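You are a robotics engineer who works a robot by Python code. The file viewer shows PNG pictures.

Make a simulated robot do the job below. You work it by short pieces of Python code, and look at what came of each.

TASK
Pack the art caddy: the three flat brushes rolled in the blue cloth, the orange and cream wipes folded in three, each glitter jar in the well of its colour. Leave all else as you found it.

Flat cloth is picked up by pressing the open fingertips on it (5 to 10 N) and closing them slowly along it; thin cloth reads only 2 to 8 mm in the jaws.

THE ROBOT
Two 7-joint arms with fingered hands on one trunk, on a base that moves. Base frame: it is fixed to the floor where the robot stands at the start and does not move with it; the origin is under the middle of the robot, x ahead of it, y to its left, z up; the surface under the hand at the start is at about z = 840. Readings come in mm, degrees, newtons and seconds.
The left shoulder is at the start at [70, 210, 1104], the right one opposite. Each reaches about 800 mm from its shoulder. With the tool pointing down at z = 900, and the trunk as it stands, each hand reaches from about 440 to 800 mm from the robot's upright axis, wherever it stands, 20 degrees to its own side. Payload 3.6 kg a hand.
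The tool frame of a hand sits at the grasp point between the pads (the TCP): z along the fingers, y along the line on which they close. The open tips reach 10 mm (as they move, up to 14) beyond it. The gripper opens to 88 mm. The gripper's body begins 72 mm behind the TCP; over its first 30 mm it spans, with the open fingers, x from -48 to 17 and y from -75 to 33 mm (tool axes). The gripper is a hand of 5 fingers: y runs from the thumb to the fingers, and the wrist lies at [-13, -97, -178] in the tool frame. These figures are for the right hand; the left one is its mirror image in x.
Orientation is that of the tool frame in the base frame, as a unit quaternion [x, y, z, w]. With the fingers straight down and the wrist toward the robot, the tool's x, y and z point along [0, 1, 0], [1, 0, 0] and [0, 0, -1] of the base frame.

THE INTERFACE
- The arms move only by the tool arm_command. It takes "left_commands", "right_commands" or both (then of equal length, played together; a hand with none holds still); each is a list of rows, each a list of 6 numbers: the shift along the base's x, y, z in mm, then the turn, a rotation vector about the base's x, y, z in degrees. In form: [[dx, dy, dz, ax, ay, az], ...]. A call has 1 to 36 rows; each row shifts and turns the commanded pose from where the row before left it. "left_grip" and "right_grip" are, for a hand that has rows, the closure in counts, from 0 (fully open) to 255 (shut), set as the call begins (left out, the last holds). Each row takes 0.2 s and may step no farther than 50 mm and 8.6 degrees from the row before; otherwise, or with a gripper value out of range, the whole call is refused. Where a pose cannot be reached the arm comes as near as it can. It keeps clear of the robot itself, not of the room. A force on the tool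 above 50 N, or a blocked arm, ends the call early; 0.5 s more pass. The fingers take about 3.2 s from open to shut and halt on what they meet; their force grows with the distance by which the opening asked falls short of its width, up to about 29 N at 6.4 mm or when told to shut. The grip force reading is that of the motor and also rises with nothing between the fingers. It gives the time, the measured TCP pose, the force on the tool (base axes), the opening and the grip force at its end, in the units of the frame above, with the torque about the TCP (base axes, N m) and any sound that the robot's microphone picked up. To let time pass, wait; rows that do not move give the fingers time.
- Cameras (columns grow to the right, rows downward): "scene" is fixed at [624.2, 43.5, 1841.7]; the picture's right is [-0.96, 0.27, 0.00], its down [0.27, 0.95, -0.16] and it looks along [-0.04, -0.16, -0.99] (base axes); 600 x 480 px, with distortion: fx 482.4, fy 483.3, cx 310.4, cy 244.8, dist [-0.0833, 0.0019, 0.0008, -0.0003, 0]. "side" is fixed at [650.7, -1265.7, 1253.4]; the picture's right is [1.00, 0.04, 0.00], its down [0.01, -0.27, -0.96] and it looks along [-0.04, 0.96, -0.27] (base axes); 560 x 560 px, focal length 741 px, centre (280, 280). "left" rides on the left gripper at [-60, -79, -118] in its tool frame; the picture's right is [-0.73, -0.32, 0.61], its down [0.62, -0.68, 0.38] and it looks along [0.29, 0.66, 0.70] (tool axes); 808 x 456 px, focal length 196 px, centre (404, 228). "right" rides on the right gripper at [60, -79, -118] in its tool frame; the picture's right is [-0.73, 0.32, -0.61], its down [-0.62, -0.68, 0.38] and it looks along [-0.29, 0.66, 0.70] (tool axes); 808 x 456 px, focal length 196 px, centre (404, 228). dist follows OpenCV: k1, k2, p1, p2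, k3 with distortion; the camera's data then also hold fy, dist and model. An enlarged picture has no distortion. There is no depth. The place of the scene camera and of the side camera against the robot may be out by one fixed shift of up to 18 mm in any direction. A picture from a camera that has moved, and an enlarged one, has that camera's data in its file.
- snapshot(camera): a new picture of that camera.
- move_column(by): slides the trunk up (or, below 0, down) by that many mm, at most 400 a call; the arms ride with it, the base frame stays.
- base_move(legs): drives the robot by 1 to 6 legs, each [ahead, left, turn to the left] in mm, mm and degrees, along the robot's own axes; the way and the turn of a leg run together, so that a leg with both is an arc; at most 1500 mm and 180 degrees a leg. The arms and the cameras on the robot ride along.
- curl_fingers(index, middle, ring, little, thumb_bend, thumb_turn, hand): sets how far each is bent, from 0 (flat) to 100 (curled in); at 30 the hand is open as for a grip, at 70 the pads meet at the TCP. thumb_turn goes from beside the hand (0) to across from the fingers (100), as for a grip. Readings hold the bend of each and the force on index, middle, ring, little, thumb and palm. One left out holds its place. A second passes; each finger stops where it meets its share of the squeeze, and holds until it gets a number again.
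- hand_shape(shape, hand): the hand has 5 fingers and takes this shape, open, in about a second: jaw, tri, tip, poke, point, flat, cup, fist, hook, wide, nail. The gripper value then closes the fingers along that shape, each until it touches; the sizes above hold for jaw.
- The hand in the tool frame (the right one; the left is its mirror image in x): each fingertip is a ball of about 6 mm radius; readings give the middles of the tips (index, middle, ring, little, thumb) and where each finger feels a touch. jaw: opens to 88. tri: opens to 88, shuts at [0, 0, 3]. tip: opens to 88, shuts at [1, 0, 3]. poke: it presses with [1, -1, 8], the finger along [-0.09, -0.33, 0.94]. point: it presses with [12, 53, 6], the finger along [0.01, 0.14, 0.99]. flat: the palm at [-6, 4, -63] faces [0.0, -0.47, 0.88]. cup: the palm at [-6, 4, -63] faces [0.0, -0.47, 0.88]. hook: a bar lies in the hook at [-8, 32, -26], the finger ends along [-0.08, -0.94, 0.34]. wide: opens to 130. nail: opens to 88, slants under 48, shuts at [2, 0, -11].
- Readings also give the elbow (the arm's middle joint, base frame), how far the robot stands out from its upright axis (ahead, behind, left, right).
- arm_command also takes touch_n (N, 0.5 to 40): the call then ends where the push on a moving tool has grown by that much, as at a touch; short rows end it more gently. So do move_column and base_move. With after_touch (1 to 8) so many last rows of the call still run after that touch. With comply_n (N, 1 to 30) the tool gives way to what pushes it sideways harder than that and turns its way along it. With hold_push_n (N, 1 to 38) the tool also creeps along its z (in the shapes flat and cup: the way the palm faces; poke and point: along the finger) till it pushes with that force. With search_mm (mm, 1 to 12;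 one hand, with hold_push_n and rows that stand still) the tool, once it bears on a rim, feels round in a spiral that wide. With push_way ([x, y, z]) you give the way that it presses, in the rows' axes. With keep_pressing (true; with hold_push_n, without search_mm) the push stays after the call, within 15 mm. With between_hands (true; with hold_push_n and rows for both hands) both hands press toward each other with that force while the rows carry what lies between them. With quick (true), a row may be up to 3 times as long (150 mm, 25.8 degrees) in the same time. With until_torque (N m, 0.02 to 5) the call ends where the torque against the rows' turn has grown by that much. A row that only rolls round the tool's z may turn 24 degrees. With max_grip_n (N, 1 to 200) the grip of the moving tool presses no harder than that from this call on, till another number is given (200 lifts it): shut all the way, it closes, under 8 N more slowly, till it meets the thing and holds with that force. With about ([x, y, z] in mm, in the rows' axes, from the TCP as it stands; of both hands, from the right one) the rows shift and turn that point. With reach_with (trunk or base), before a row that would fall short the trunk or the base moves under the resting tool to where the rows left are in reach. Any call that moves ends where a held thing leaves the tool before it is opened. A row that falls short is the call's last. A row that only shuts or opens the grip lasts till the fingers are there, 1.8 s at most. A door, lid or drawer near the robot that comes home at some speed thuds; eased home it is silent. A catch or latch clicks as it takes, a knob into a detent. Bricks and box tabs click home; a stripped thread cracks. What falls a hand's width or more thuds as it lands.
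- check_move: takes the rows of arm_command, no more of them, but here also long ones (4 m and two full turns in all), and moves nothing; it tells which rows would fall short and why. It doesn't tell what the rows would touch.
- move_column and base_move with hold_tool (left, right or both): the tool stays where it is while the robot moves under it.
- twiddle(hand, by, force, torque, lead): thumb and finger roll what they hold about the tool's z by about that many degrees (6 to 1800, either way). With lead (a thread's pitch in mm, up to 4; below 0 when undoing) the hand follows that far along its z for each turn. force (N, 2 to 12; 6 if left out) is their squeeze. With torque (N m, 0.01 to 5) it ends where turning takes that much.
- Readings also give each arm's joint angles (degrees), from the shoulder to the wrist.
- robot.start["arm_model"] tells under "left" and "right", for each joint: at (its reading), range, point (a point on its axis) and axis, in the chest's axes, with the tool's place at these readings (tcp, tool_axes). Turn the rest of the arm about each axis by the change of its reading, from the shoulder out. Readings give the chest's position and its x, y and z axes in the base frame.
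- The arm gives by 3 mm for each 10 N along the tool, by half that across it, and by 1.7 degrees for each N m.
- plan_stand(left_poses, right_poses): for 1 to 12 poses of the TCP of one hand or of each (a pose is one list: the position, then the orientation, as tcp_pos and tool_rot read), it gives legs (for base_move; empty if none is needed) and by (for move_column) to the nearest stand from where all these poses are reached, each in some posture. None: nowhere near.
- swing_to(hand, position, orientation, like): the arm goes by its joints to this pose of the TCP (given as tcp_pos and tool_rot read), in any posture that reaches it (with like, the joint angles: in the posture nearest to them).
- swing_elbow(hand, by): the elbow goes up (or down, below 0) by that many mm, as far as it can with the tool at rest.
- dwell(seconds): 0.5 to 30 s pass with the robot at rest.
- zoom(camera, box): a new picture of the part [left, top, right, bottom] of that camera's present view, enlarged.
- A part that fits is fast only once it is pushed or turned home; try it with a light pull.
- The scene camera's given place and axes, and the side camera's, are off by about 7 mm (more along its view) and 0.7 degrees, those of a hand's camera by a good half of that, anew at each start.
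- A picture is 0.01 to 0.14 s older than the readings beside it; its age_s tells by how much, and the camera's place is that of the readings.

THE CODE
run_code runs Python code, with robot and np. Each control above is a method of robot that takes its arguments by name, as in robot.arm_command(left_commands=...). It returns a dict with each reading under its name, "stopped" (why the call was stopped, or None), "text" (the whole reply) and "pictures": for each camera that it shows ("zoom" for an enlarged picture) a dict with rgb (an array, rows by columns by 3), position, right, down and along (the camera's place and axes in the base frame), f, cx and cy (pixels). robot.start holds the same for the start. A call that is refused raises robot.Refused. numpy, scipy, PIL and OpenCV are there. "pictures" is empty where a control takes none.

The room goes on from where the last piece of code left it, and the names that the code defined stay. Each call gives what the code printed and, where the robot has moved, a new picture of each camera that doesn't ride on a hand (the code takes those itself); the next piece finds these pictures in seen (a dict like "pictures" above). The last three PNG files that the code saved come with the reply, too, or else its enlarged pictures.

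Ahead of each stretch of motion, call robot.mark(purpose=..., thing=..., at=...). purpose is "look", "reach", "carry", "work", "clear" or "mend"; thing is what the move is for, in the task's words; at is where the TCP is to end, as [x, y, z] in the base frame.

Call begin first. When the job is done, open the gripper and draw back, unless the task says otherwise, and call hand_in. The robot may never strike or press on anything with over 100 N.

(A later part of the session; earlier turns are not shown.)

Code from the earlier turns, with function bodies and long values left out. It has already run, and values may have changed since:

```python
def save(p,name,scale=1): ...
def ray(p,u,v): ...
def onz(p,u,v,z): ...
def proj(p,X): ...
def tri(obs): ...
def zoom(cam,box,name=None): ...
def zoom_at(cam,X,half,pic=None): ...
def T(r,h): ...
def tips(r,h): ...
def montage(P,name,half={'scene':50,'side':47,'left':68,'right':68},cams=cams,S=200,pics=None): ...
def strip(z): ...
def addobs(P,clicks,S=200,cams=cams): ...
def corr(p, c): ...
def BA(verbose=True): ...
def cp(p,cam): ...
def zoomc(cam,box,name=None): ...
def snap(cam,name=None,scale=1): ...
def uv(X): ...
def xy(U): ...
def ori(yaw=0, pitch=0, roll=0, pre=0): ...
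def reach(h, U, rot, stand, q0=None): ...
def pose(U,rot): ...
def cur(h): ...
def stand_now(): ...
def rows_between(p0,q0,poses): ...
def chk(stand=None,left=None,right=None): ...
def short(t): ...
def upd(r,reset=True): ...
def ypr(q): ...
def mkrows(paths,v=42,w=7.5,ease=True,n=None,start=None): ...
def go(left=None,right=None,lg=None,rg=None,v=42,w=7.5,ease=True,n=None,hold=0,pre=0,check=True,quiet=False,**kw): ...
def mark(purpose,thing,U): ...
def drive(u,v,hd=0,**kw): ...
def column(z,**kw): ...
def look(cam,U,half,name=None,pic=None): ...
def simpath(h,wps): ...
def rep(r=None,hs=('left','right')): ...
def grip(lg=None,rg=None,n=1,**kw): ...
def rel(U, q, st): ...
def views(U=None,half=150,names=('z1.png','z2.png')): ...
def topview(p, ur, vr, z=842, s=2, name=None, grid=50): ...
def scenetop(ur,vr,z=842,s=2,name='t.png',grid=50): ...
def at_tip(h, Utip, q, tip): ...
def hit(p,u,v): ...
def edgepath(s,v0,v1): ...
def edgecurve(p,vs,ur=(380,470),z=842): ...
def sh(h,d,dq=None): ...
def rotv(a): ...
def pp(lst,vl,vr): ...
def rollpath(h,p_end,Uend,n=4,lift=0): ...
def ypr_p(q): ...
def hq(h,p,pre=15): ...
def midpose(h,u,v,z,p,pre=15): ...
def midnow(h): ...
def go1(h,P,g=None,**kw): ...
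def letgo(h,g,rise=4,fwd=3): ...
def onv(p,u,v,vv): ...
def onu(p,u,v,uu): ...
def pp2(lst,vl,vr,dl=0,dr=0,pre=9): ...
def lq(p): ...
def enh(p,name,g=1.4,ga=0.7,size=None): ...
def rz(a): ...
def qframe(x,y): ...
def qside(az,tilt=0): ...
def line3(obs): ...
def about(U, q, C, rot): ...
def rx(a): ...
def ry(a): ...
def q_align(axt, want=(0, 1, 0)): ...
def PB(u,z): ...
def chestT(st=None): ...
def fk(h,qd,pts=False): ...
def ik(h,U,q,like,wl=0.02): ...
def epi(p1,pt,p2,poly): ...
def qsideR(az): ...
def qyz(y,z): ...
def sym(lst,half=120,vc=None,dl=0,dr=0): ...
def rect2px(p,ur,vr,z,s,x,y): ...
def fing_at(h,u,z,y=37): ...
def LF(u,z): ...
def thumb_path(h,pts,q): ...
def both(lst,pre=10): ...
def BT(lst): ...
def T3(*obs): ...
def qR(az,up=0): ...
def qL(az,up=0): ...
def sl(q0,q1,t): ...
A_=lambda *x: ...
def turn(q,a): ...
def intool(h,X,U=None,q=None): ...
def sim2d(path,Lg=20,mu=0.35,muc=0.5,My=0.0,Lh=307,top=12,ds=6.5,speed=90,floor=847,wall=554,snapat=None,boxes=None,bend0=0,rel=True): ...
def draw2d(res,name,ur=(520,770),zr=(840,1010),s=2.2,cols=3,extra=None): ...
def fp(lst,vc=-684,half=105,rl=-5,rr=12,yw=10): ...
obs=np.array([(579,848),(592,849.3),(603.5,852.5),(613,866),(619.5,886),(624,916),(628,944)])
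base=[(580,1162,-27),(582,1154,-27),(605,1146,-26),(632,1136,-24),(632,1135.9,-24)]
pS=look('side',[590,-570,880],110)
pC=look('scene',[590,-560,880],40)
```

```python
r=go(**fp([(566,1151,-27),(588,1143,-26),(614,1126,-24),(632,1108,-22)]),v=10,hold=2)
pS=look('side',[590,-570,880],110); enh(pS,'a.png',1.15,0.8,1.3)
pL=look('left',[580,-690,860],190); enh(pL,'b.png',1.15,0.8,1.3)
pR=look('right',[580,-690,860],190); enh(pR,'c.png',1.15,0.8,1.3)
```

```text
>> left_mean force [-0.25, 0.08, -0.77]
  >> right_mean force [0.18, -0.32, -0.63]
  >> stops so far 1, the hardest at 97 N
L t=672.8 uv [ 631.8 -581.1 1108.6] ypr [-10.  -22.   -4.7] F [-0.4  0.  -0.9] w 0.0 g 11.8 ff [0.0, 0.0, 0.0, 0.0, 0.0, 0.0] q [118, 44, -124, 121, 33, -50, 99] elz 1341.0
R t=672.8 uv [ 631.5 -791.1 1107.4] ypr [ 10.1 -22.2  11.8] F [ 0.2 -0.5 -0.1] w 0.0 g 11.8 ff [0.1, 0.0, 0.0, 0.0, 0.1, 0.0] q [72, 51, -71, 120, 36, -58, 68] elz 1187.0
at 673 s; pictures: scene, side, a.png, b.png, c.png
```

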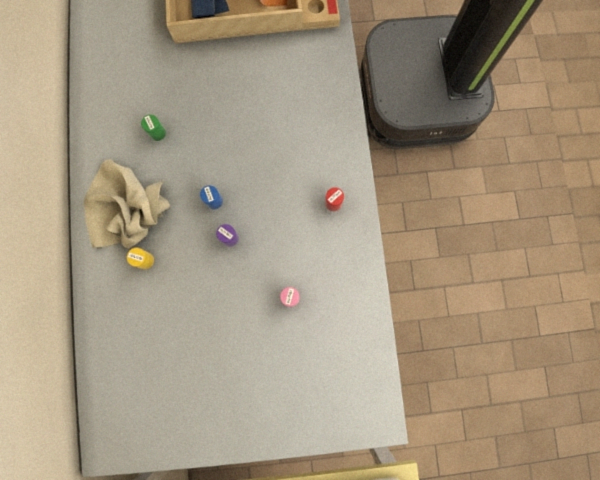

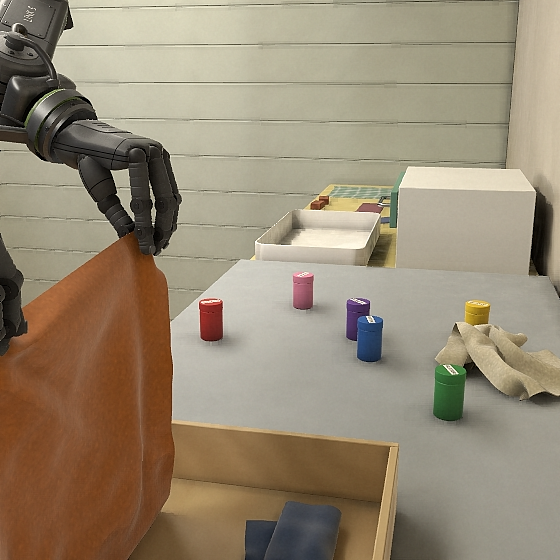

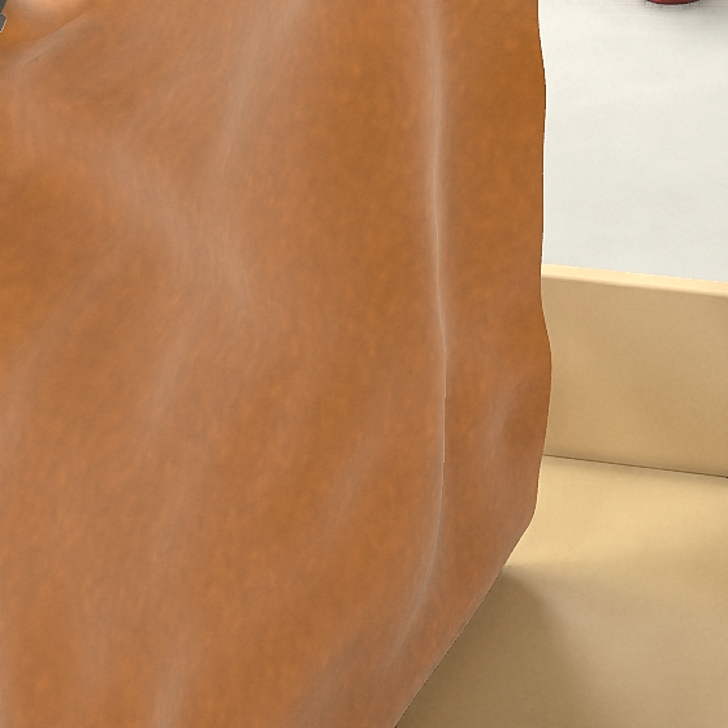

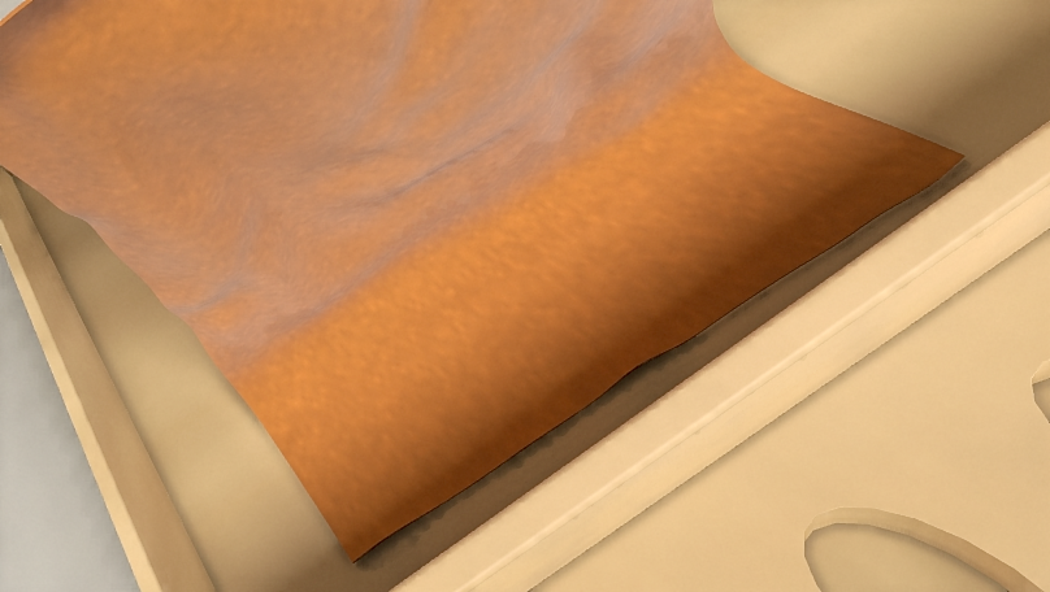

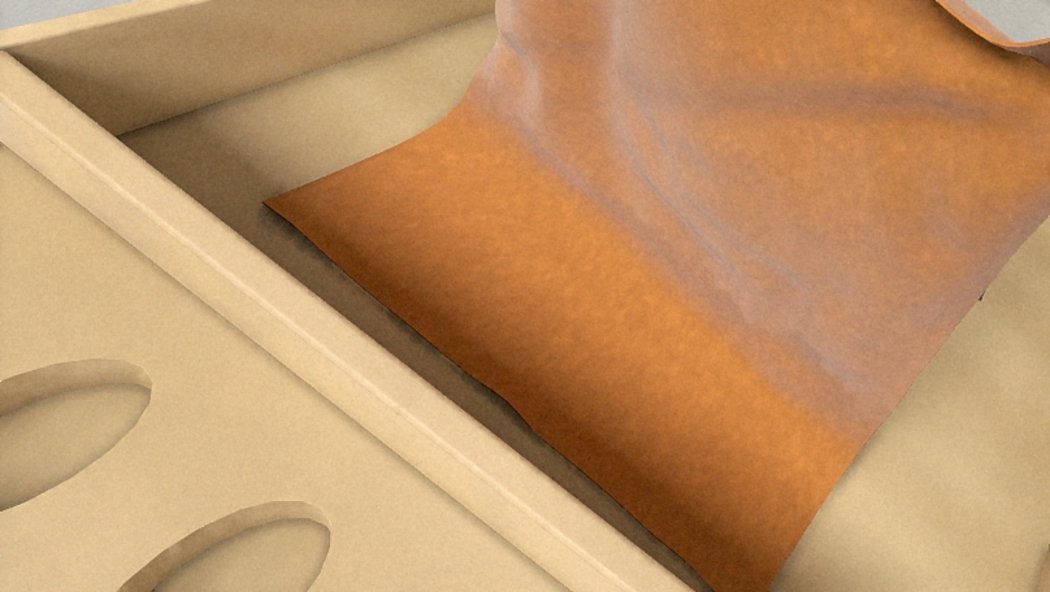

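```python
print('edge L',[uv(onz(pL,x/1.3,y/1.3,848.5)) for x,y in ((965,155),(680,347),(354,562))])
print('edge R',[uv(onz(pR,x/1.3,y/1.3,848.5)) for x,y in ((263,203),(520,415),(710,590))])
def pre_(u0): return [(u0,1162,-27),(u0+2,1154,-27),(u0+22,1145,-26),(614,1126,-24),(632,1108,-22)]
res=[]
for nm,rest in (('A',[(662,1066,-16),(612,1030,-12),(556,972,-10),(600,920,-5),(655,874,0)]),
                ('B',[(660,1072,-16),(605,1035,-12),(552,975,-10),(600,922,-5),(655,874,0)])):
  for Lg in (14,18,23):
    res.append((f'{nm} Lg {Lg}',sim2d(pre_(566)+rest,Lg=Lg,My=0.15,speed=80,mu=0.6,Lh=308)))
draw2d(res,'a.png')
```

```text
edge L [array([ 568.9, -820.7,  848.5]), array([ 571. , -707.7,  848.5]), array([ 574.6, -563.5,  848.5])]
edge R [array([ 575.1, -561.2,  848.5]), array([ 573.2, -698.2,  848.5]), array([ 568.4, -799.9,  848.5])]
at 673 s; pictures: a.png
```

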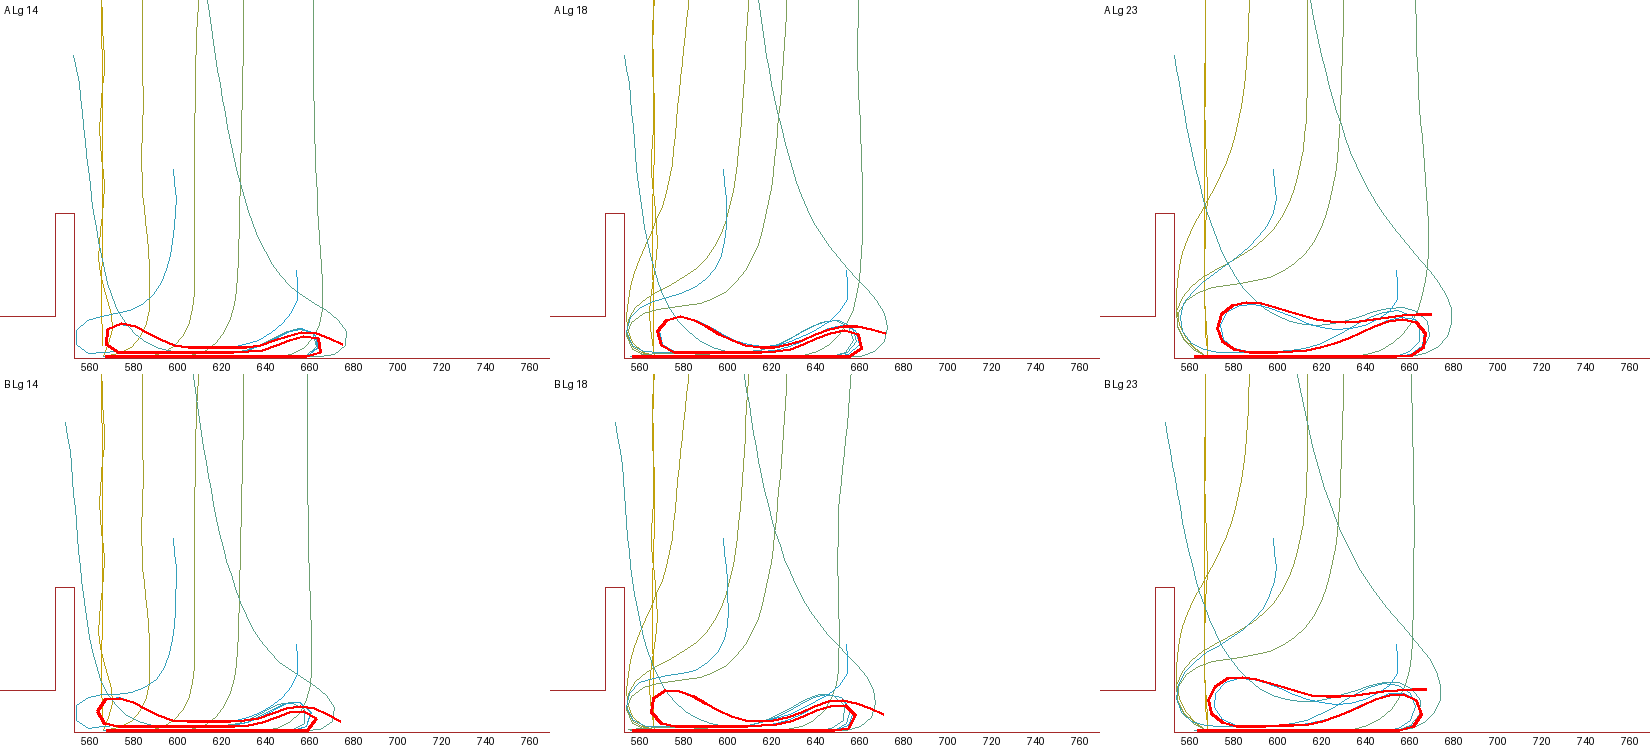

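```python
mark('work','orange wipe',[560,-579,970])
r=go(**fp([(668,1063,-16),(618,1026,-13),(560,970,-10)]),v=14,hold=2)
pS=look('side',[630,-570,880],110); enh(pS,'a.png',1.15,0.8,1.3)
pC=look('scene',[620,-560,880],40); enh(pC,'b.png',1.15,0.8,1.3)
pR=snap('right'); enh(pR,'c.png',1.15,0.8,1.3)
```

```text
>> left_mean force [0.05, -0.22, -0.36]
  >> right_mean force [0.72, -0.07, 0.03]
  >> stops so far 1, the hardest at 97 N
L t=676.8 uv [ 559.8 -581.4  969.9] ypr [-10.   -9.9  -5.3] F [ 0.2 -0.2 -0.4] w 0.0 g 11.6 ff [0.1, 0.0, 0.1, 0.1, 0.1, 0.0] q [100, 44, -126, 126, 23, -56, 104] elz 1268.0
R t=676.8 uv [ 559.9 -791.2  969.5] ypr [10.  -9.9 11.9] F [ 0.8 -0.1 -0.3] w 0.0 g 12.3 ff [0.1, 0.1, 0.0, 0.0, 0.1, 0.0] q [58, 53, -78, 125, 26, -58, 74] elz 1139.0
at 677 s; pictures: scene, side, a.png, b.png, c.png
```

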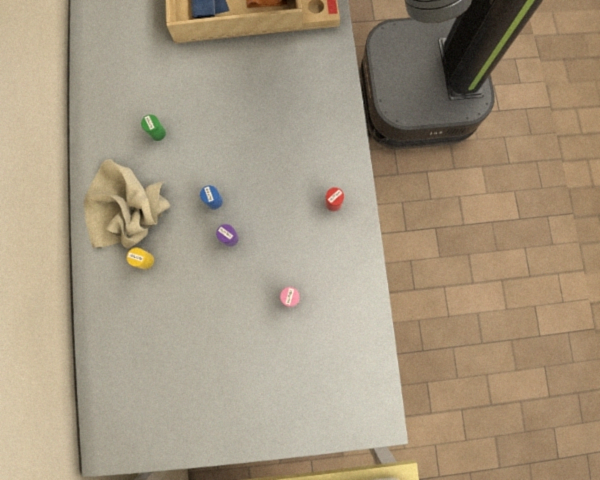

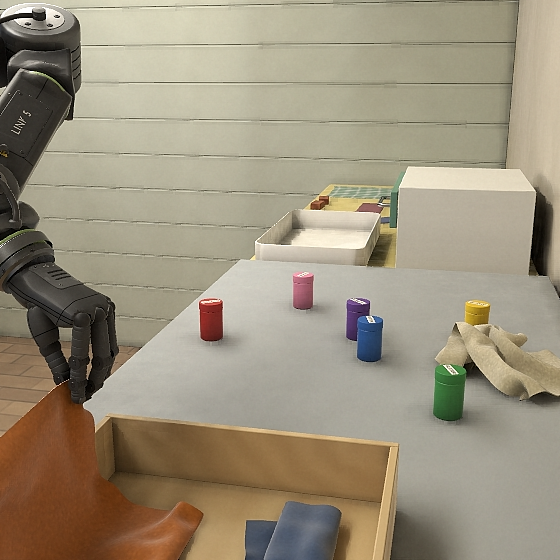

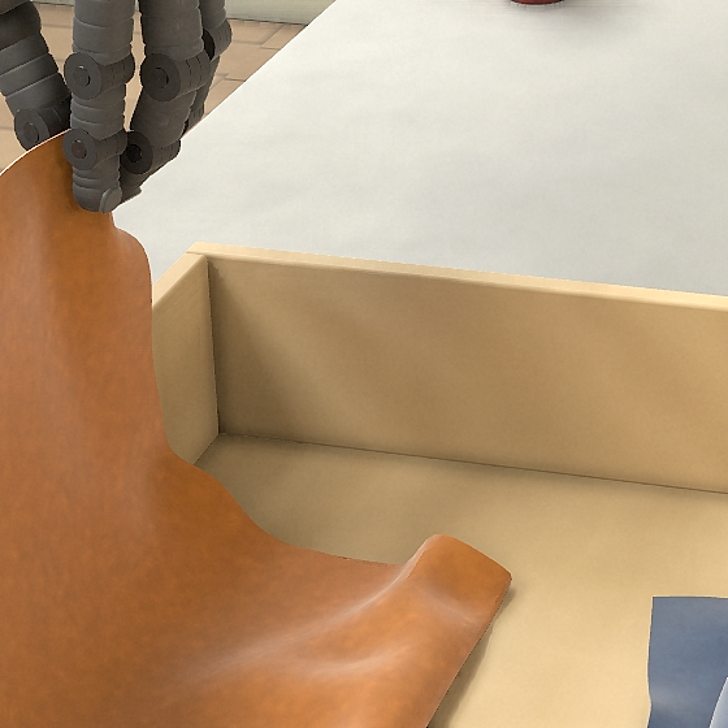

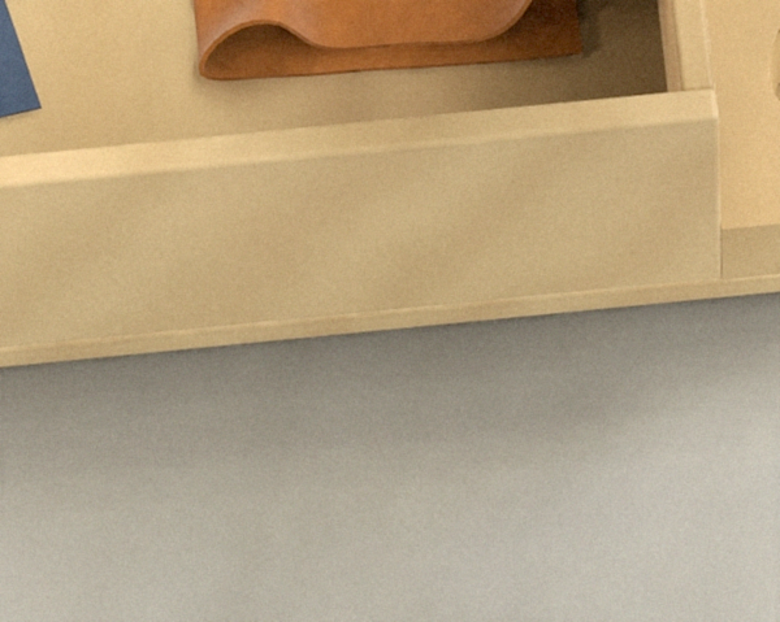

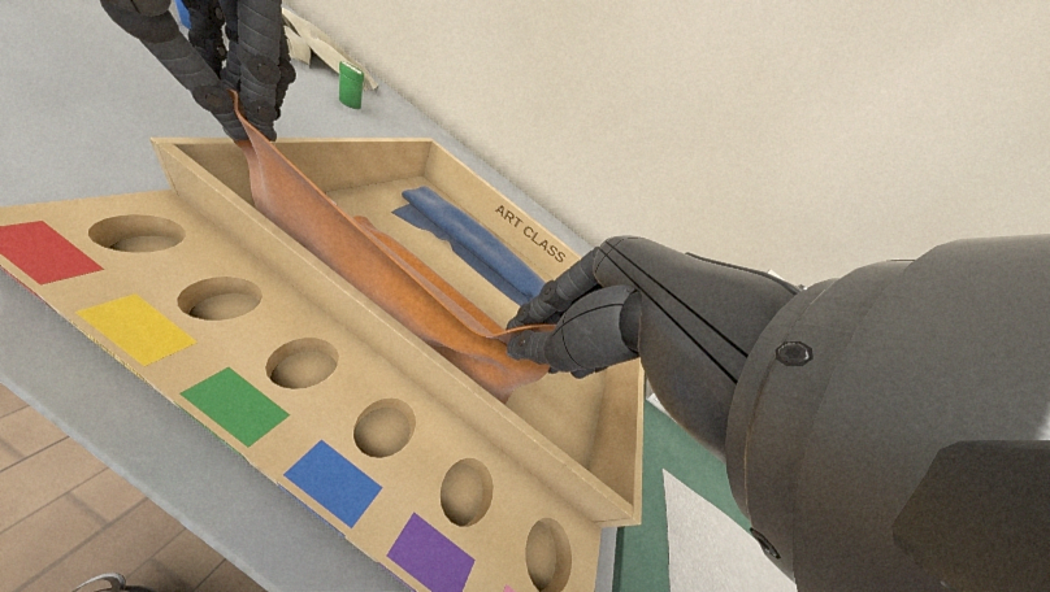

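```python
print(onv(pC,198/1.3,66/1.3,-562),onv(pC,580/1.3,55/1.3,-562),onv(pC,260/1.3,22/1.3,-562), uv(onz(pS,511/1.3,578/1.3,853)),uv(onz(pS,430/1.3,725/1.3,853)))
mark('work','orange wipe',[652,-577,882])
r=go(**fp([(580,944,-8),(606,918,-5),(650,884,0)],vc=-682),v=12,hold=2,touch_n=8)
pS=look('side',[630,-570,880],110); enh(pS,'a.png',1.15,0.8,1.3)
pC=look('scene',[620,-560,880],40); enh(pC,'b.png',1.15,0.8,1.3)
pL=snap('left'); enh(pL,'c.png',1.15,0.8,1.3)
```

```text
[ 669.1 -562.   858.2] [ 575.7 -562.   848.9] [ 652.3 -562.   872. ] [ 668.7 -563.1  853. ] [ 669.  -629.1  853. ]
  >> left_mean force [-0.59, -0.5, -0.21]
  >> right_mean force [0.4, 0.33, 0.0]
  >> stops so far 1, the hardest at 97 N
L t=682.5 uv [ 650.  -579.   883.9] ypr [-9.9 -0.2 -5.1] F [-1.  -1.   0.1] w 0.0 g 12.0 ff [0.0, 0.1, 0.0, 0.0, 0.1, 0.0] q [89, 32, -124, 92, 42, -37, 86] elz 1225.0
R t=682.5 uv [ 650.5 -789.5  883.9] ypr [ 9.8 -0.4 11.9] F [ 0.3  0.2 -0.1] w 0.0 g 12.4 ff [0.0, 0.0, 0.0, 0.0, 0.1, 0.0] q [61, 38, -83, 90, 43, -46, 58] elz 1122.0
at 683 s; pictures: scene, side, a.png, b.png, c.png
```

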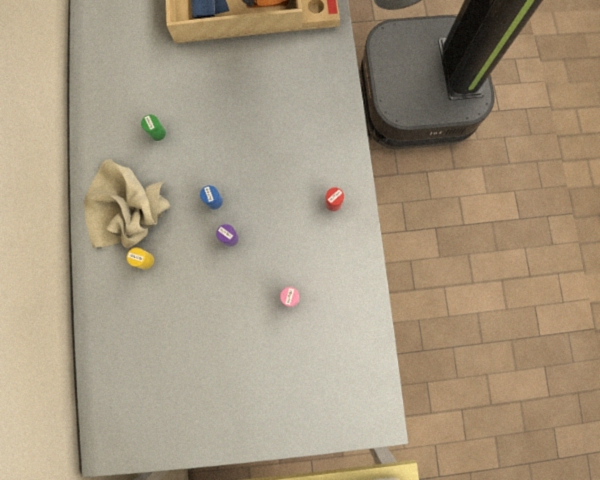

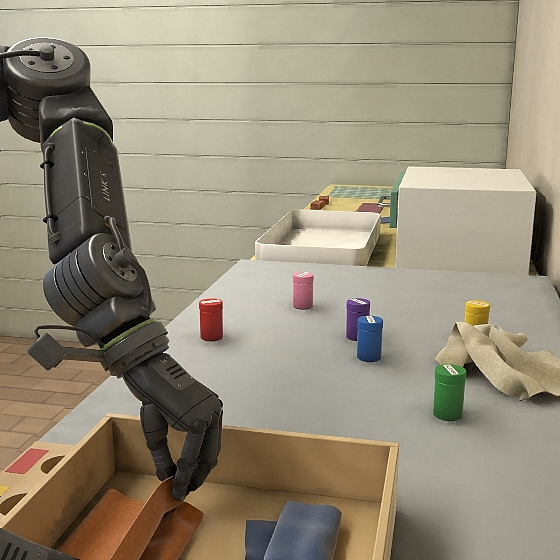

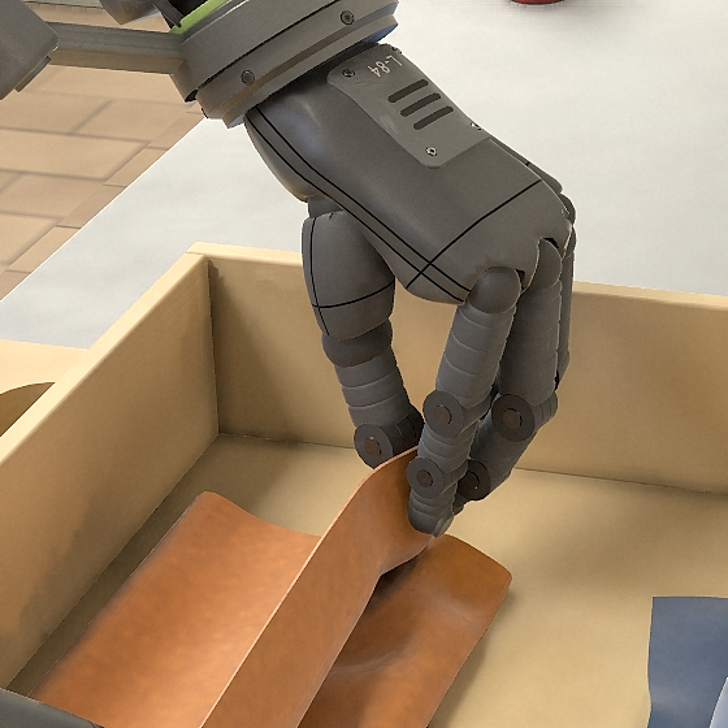

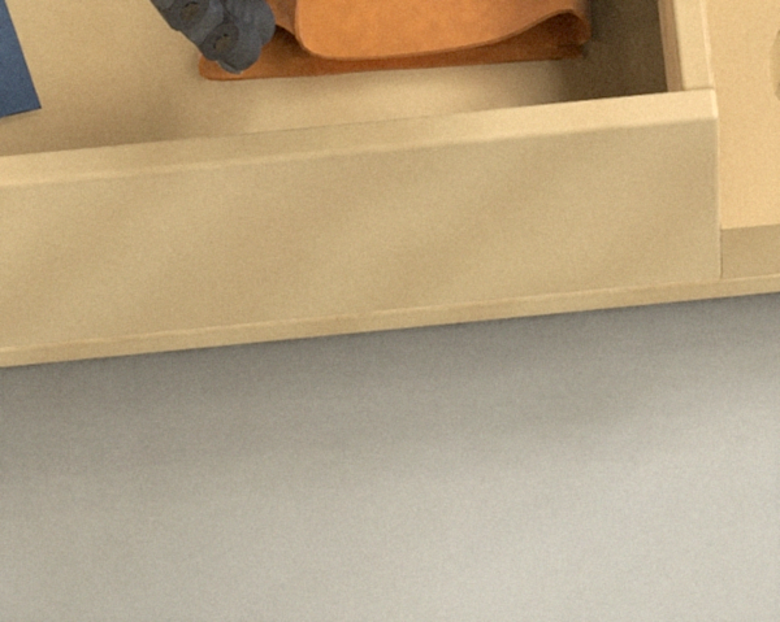

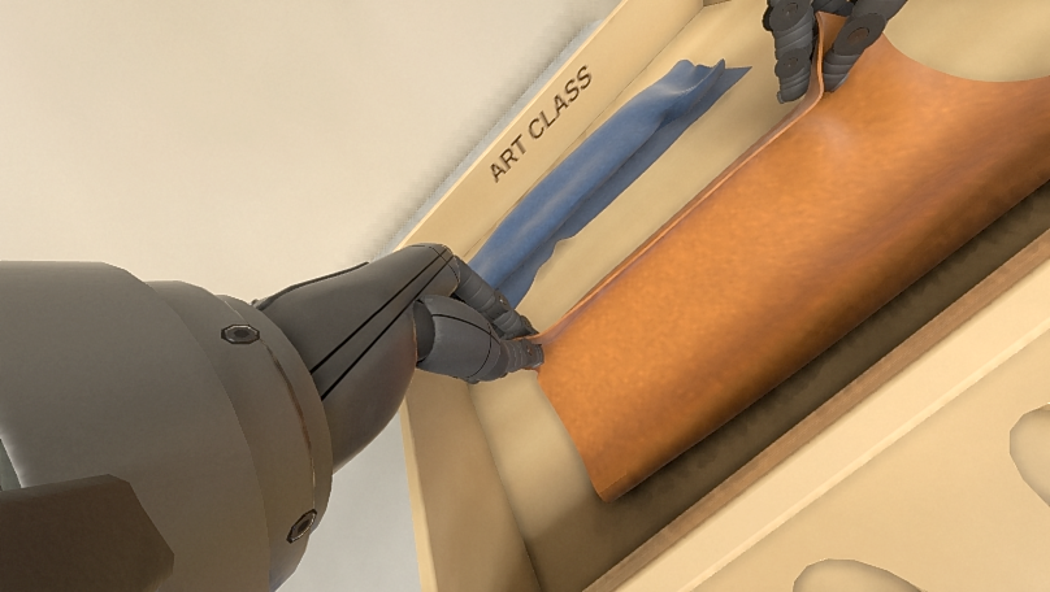

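```python
r=go(**fp([(656,873,6)],vc=-682),v=8,touch_n=8)
mark('clear','orange wipe',[655,-577,990])
r=go(**fp([(662,895,4),(655,990,-8)],vc=-682),lg=45,rg=45,pre=9,v=20)
pS=look('side',[630,-570,880],110); enh(pS,'a.png',1.15,0.8,1.3)
pL=snap('left'); enh(pL,'b.png',1.15,0.8,1.4)
pR=snap('right'); enh(pR,'c.png',1.15,0.8,1.4)
```

```text
>> stops so far 1, the hardest at 97 N
L t=683.9 uv [ 656.2 -579.4  872.7] ypr [-9.9  6.1 -5. ] F [-0.7 -0.7  0.1] w 0.0 g 12.2 ff [0.1, 0.0, 0.0, 0.1, 0.0, 0.0] q [88, 28, -123, 84, 58, -35, 73] elz 1222.0
R t=683.9 uv [ 655.7 -789.2  872.3] ypr [ 9.7  5.8 11.9] F [0.6 0.4 0.2] w 0.0 g 11.6 ff [0.1, 0.0, 0.0, 0.0, 0.0, 0.0] q [64, 35, -85, 83, 53, -47, 52] elz 1129.0
  >> stops so far 1, the hardest at 97 N
L t=688.7 uv [ 655.1 -579.5  989.8] ypr [-9.9 -7.8 -5. ] F [-0.3 -0.2 -0.8] w 76.2 g 0.0 ff [0.1, 0.0, 0.0, 0.1, 0.1, 0.1] q [98, 39, -118, 104, 42, -45, 85] elz 1268.0
R t=688.7 uv [ 655.2 -789.   989.3] ypr [10.3 -8.  12. ] F [ 0.9  0.3 -0.6] w 73.8 g 0.1 ff [0.0, 0.1, 0.0, 0.0, 0.1, 0.0] q [69, 44, -80, 103, 43, -52, 62] elz 1163.0
at 689 s; pictures: scene, side, a.png, b.png, c.png
```

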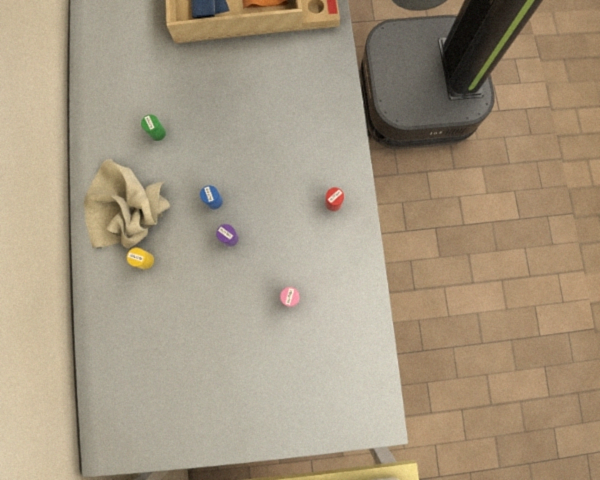

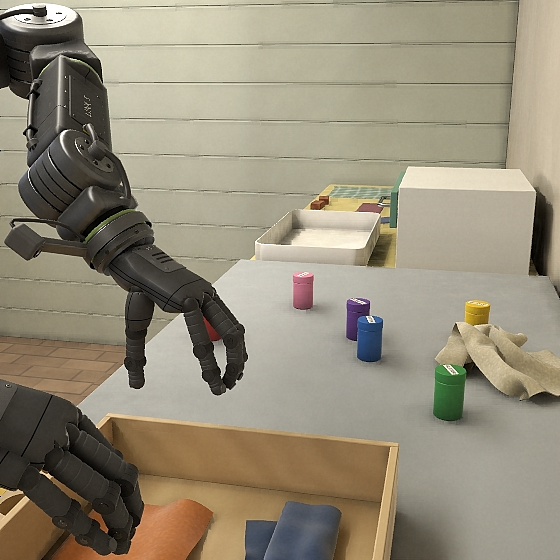

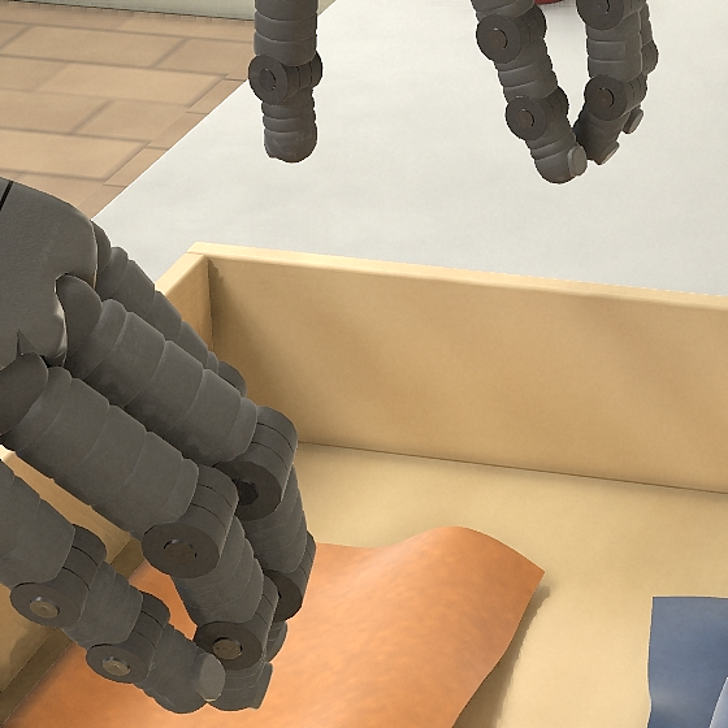

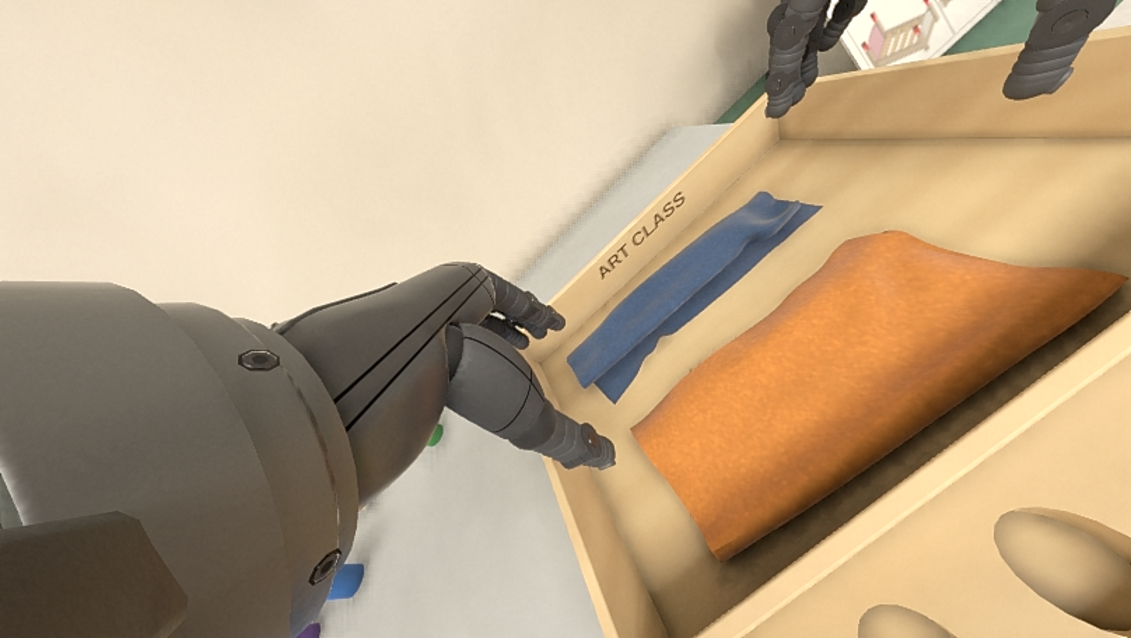

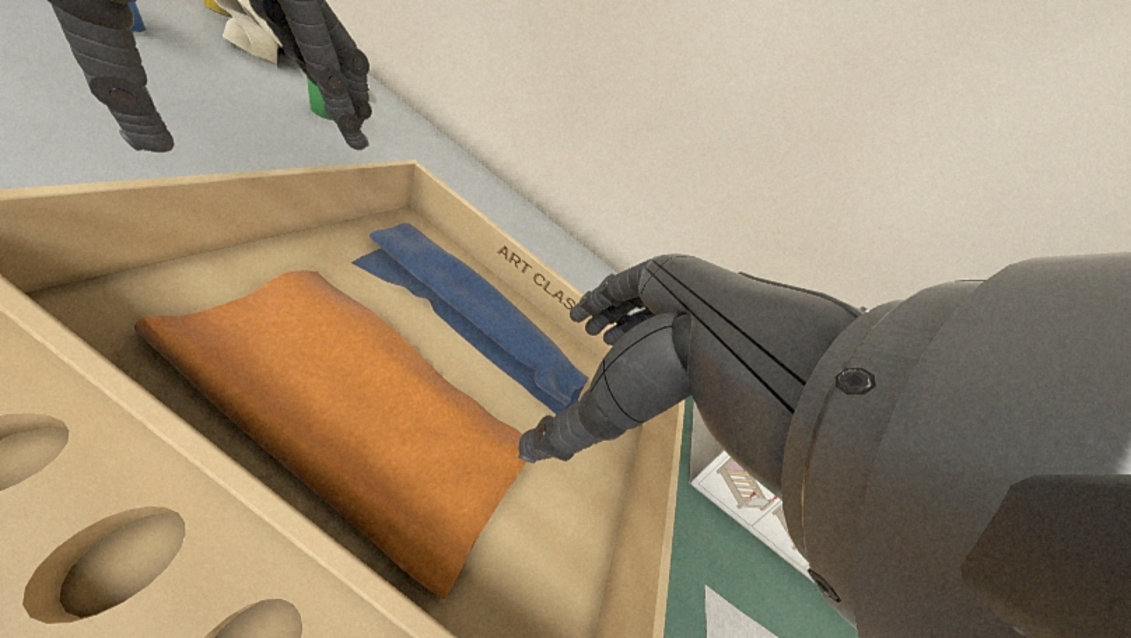

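```python
pL=snap('left');pR=snap('right')
print('near-left',T3((pL,718/1.4,560/1.4),(pR,135/1.4,326/1.4)))
print('near-right',T3((pL,1128/1.4,278/1.4),(pR,443/1.4,598/1.4)))
print('far-left',T3((pL,631/1.4,429/1.4),(pR,318/1.4,271/1.4),(pS,544/1.3,571/1.3)))
topview(pL,(540,840),(-950,-500),858,2,'a.png',50); topview(pR,(540,840),(-950,-500),858,2,'b.png',50)
pC=look('scene',[660,-560,880],55); enh(pC,'c.png',1.15,0.8,1.3)
```

```text
near-left (array([ 573.6, -564. ,  861.4]), array([0.3, 0.3]))
near-right (array([ 564.3, -818.2,  864.8]), array([0.3, 0.3]))
far-left (array([ 677.2, -563.4,  855.4]), array([1.9, 0.5, 1.5]))
at 689 s; pictures: a.png, b.png, c.png
```

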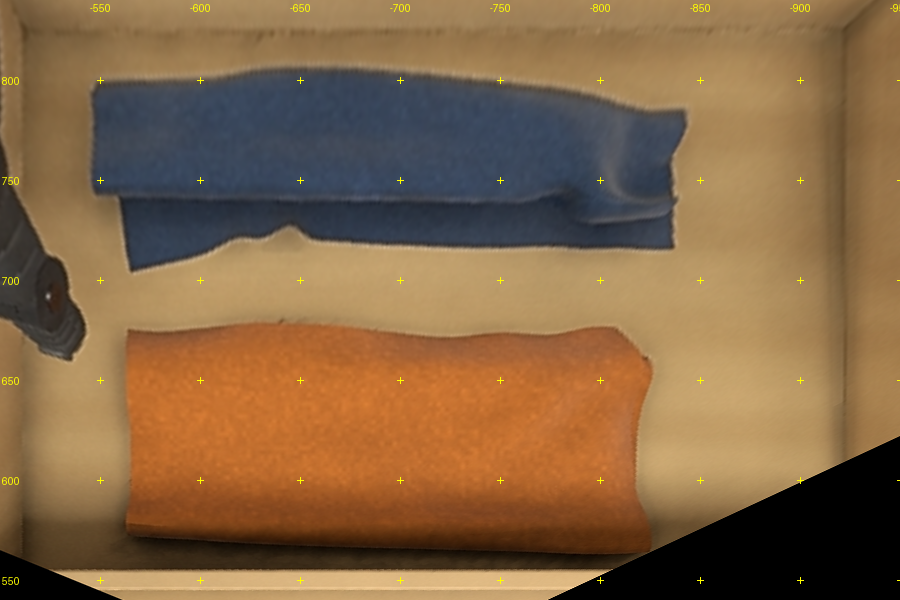

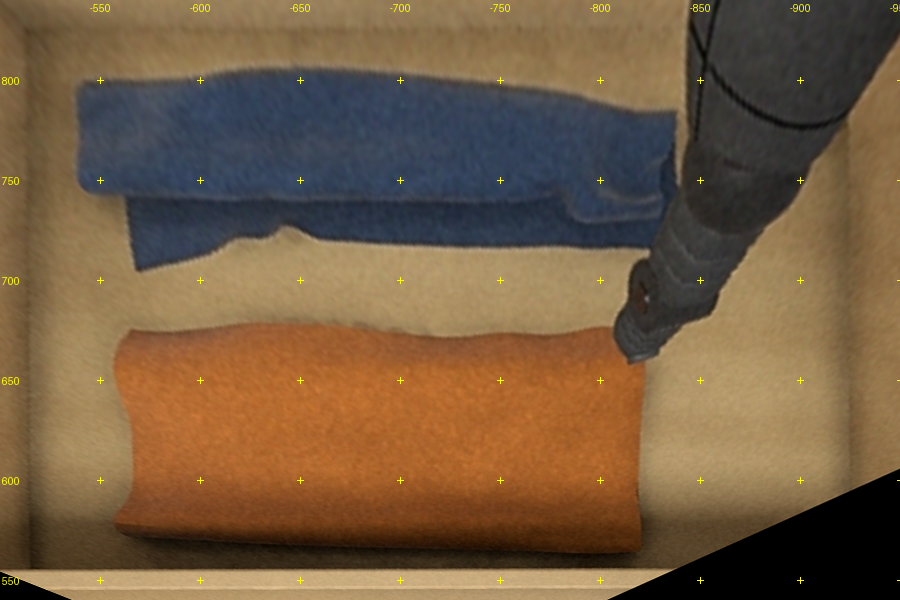

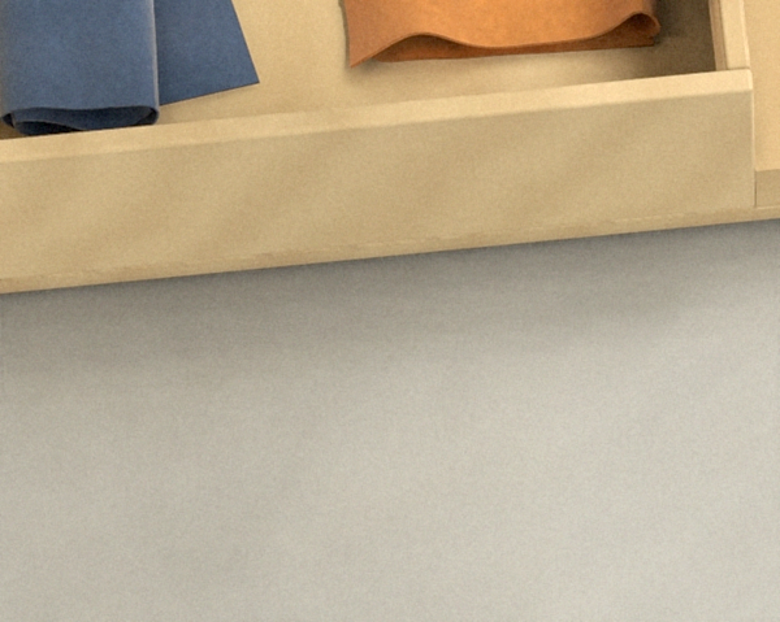

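```python
pC=scenetop((840,1080),(-260,10),z=865,s=4,name='a.png')
pS=look('side',[950,-130,865],62); enh(pS,'b.png',1.0,1.0,1.8)
pC=look('scene',[955,-130,865],62); enh(pC,'c.png',1.1,1.0,1.7)
```

```text
at 689 s; pictures: a.png, b.png, c.png
```

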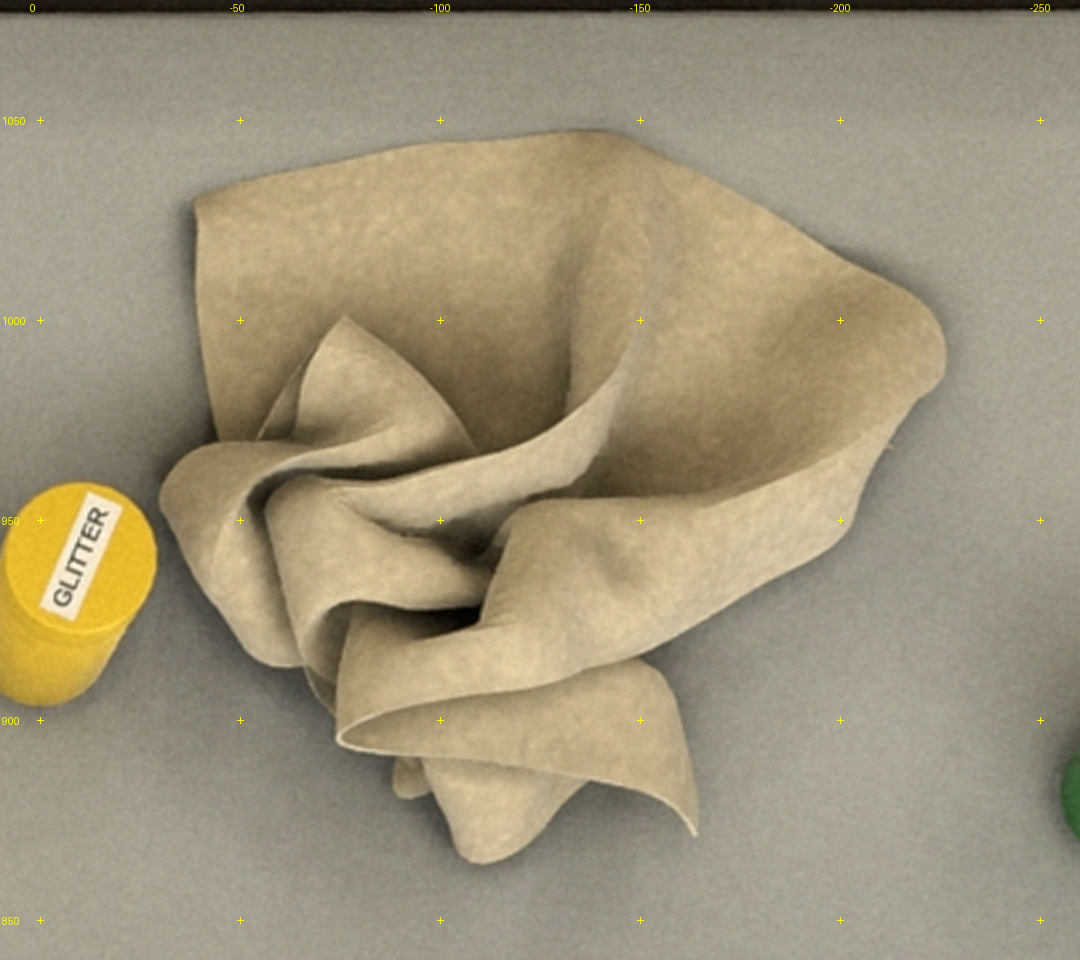

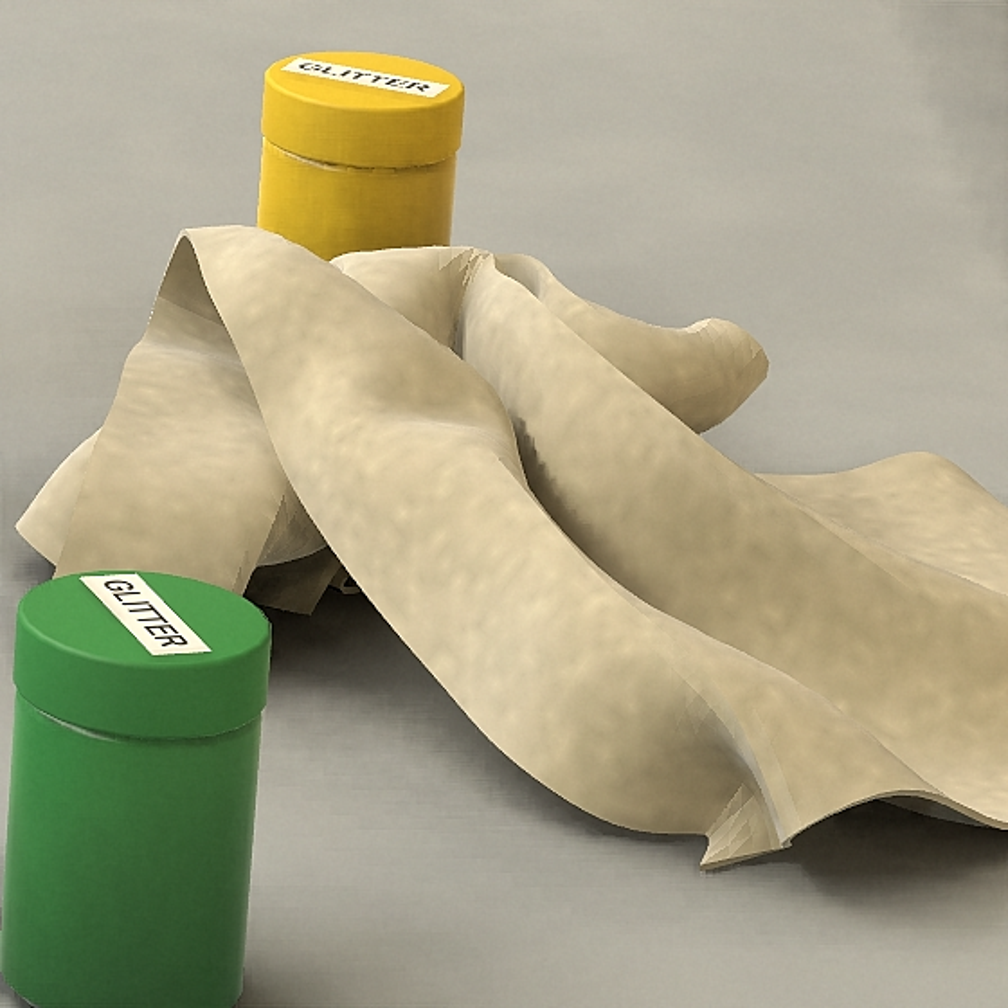

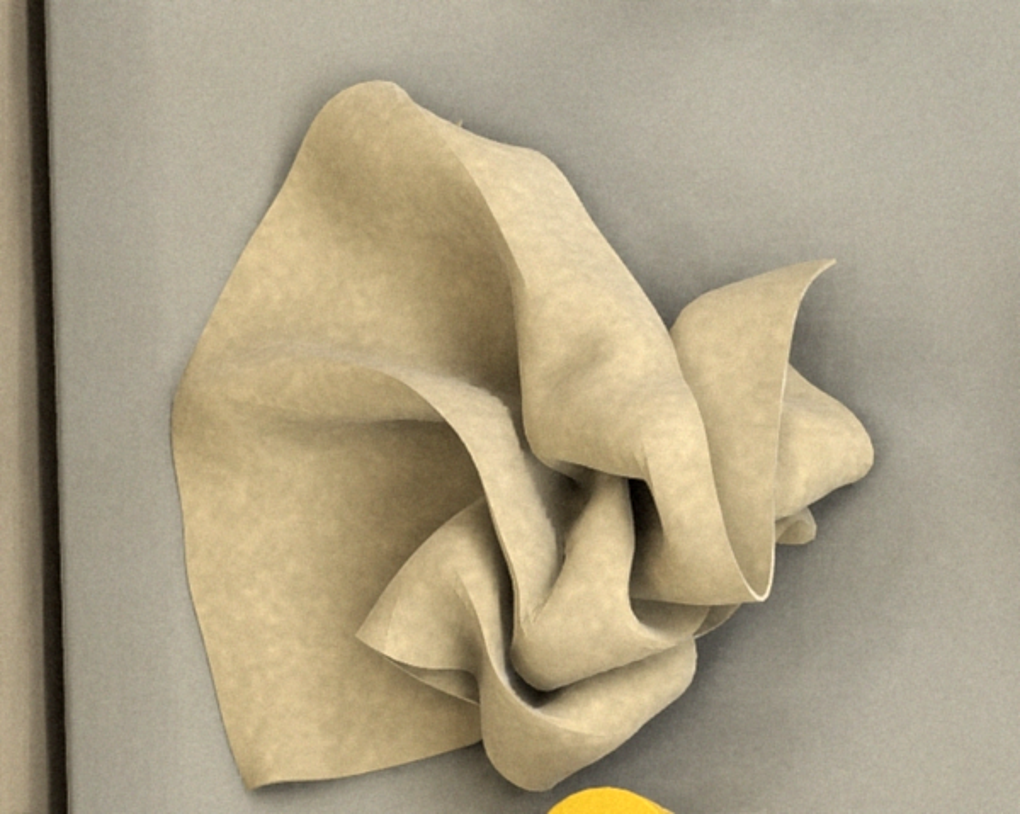

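```python
print('arch',T3((pS,187/1.8,235/1.8),(pC,762/1.7,599/1.7)))
polyC=np.array([(835,262),(812,280),(795,320),(785,390),(775,470),(772,570),(762,599)])/1.7
for pt in [(60,570),(75,510),(100,440),(135,350),(160,290)]: print(pt,epi(pS,np.array(pt)/1.8,pC,polyC)[:2])
for z in (842,850,858): print(z,uv(onz(pC,835/1.7,262/1.7,z)),uv(onz(pC,700/1.7,295/1.7,z)))
for st in ((225,-450,0,1245),(200,-400,0,1245)):
  for yw,p in ((20,-30),(35,-30),(35,-40),(50,-30)):
    print(st,yw,p,short(chk(st,left=[(A_(830,-200,950),ori(yw,p)),(A_(888,-148,860),ori(yw,p))]))[:160])
```

```text
arch (array([892. , -68.6, 888.5]), array([3.6, 3.6]))
(60, 570) (0.028876800259402292, array([ 876. , -162.4,  860.3]))
(75, 510) (0.06553235630349273, array([ 878. , -154.7,  868.3]))
(100, 440) (0.055785812117802994, array([ 881.5, -137.1,  874.6]))
(135, 350) (0.0007363793316883361, array([887.2, -97.1, 877.1]))
(160, 290) (0.1876713785961729, array([891.2, -70.8, 879.4]))
842 [ 877.6 -170.9  842. ] [ 914.4 -165.5  842. ]
850 [ 875.3 -168.2  850. ] [ 911.9 -162.9  850. ]
858 [ 873.1 -165.6  858. ] [ 909.4 -160.3  858. ]
(225, -450, 0, 1245) 20 -30 every row is in reach
(225, -450, 0, 1245) 35 -30 every row is in reach
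(225, -450, 0, 1245) 35 -40 every row is in reach
(225, -450, 0, 1245) 50 -30 left hand would fall short: row 1 (row 1: joint 3, 6 at its end (1 is at the shoulder); short by 12.0 mm and 5.0 degrees; another posture of the arm reaches the
(200, -400, 0, 1245) 20 -30 every row is in reach
(200, -400, 0, 1245) 35 -30 every row is in reach
(200, -400, 0, 1245) 35 -40 every row is in reach
(200, -400, 0, 1245) 50 -30 every row is in reach
at 689 s; pictures: scene, side
```

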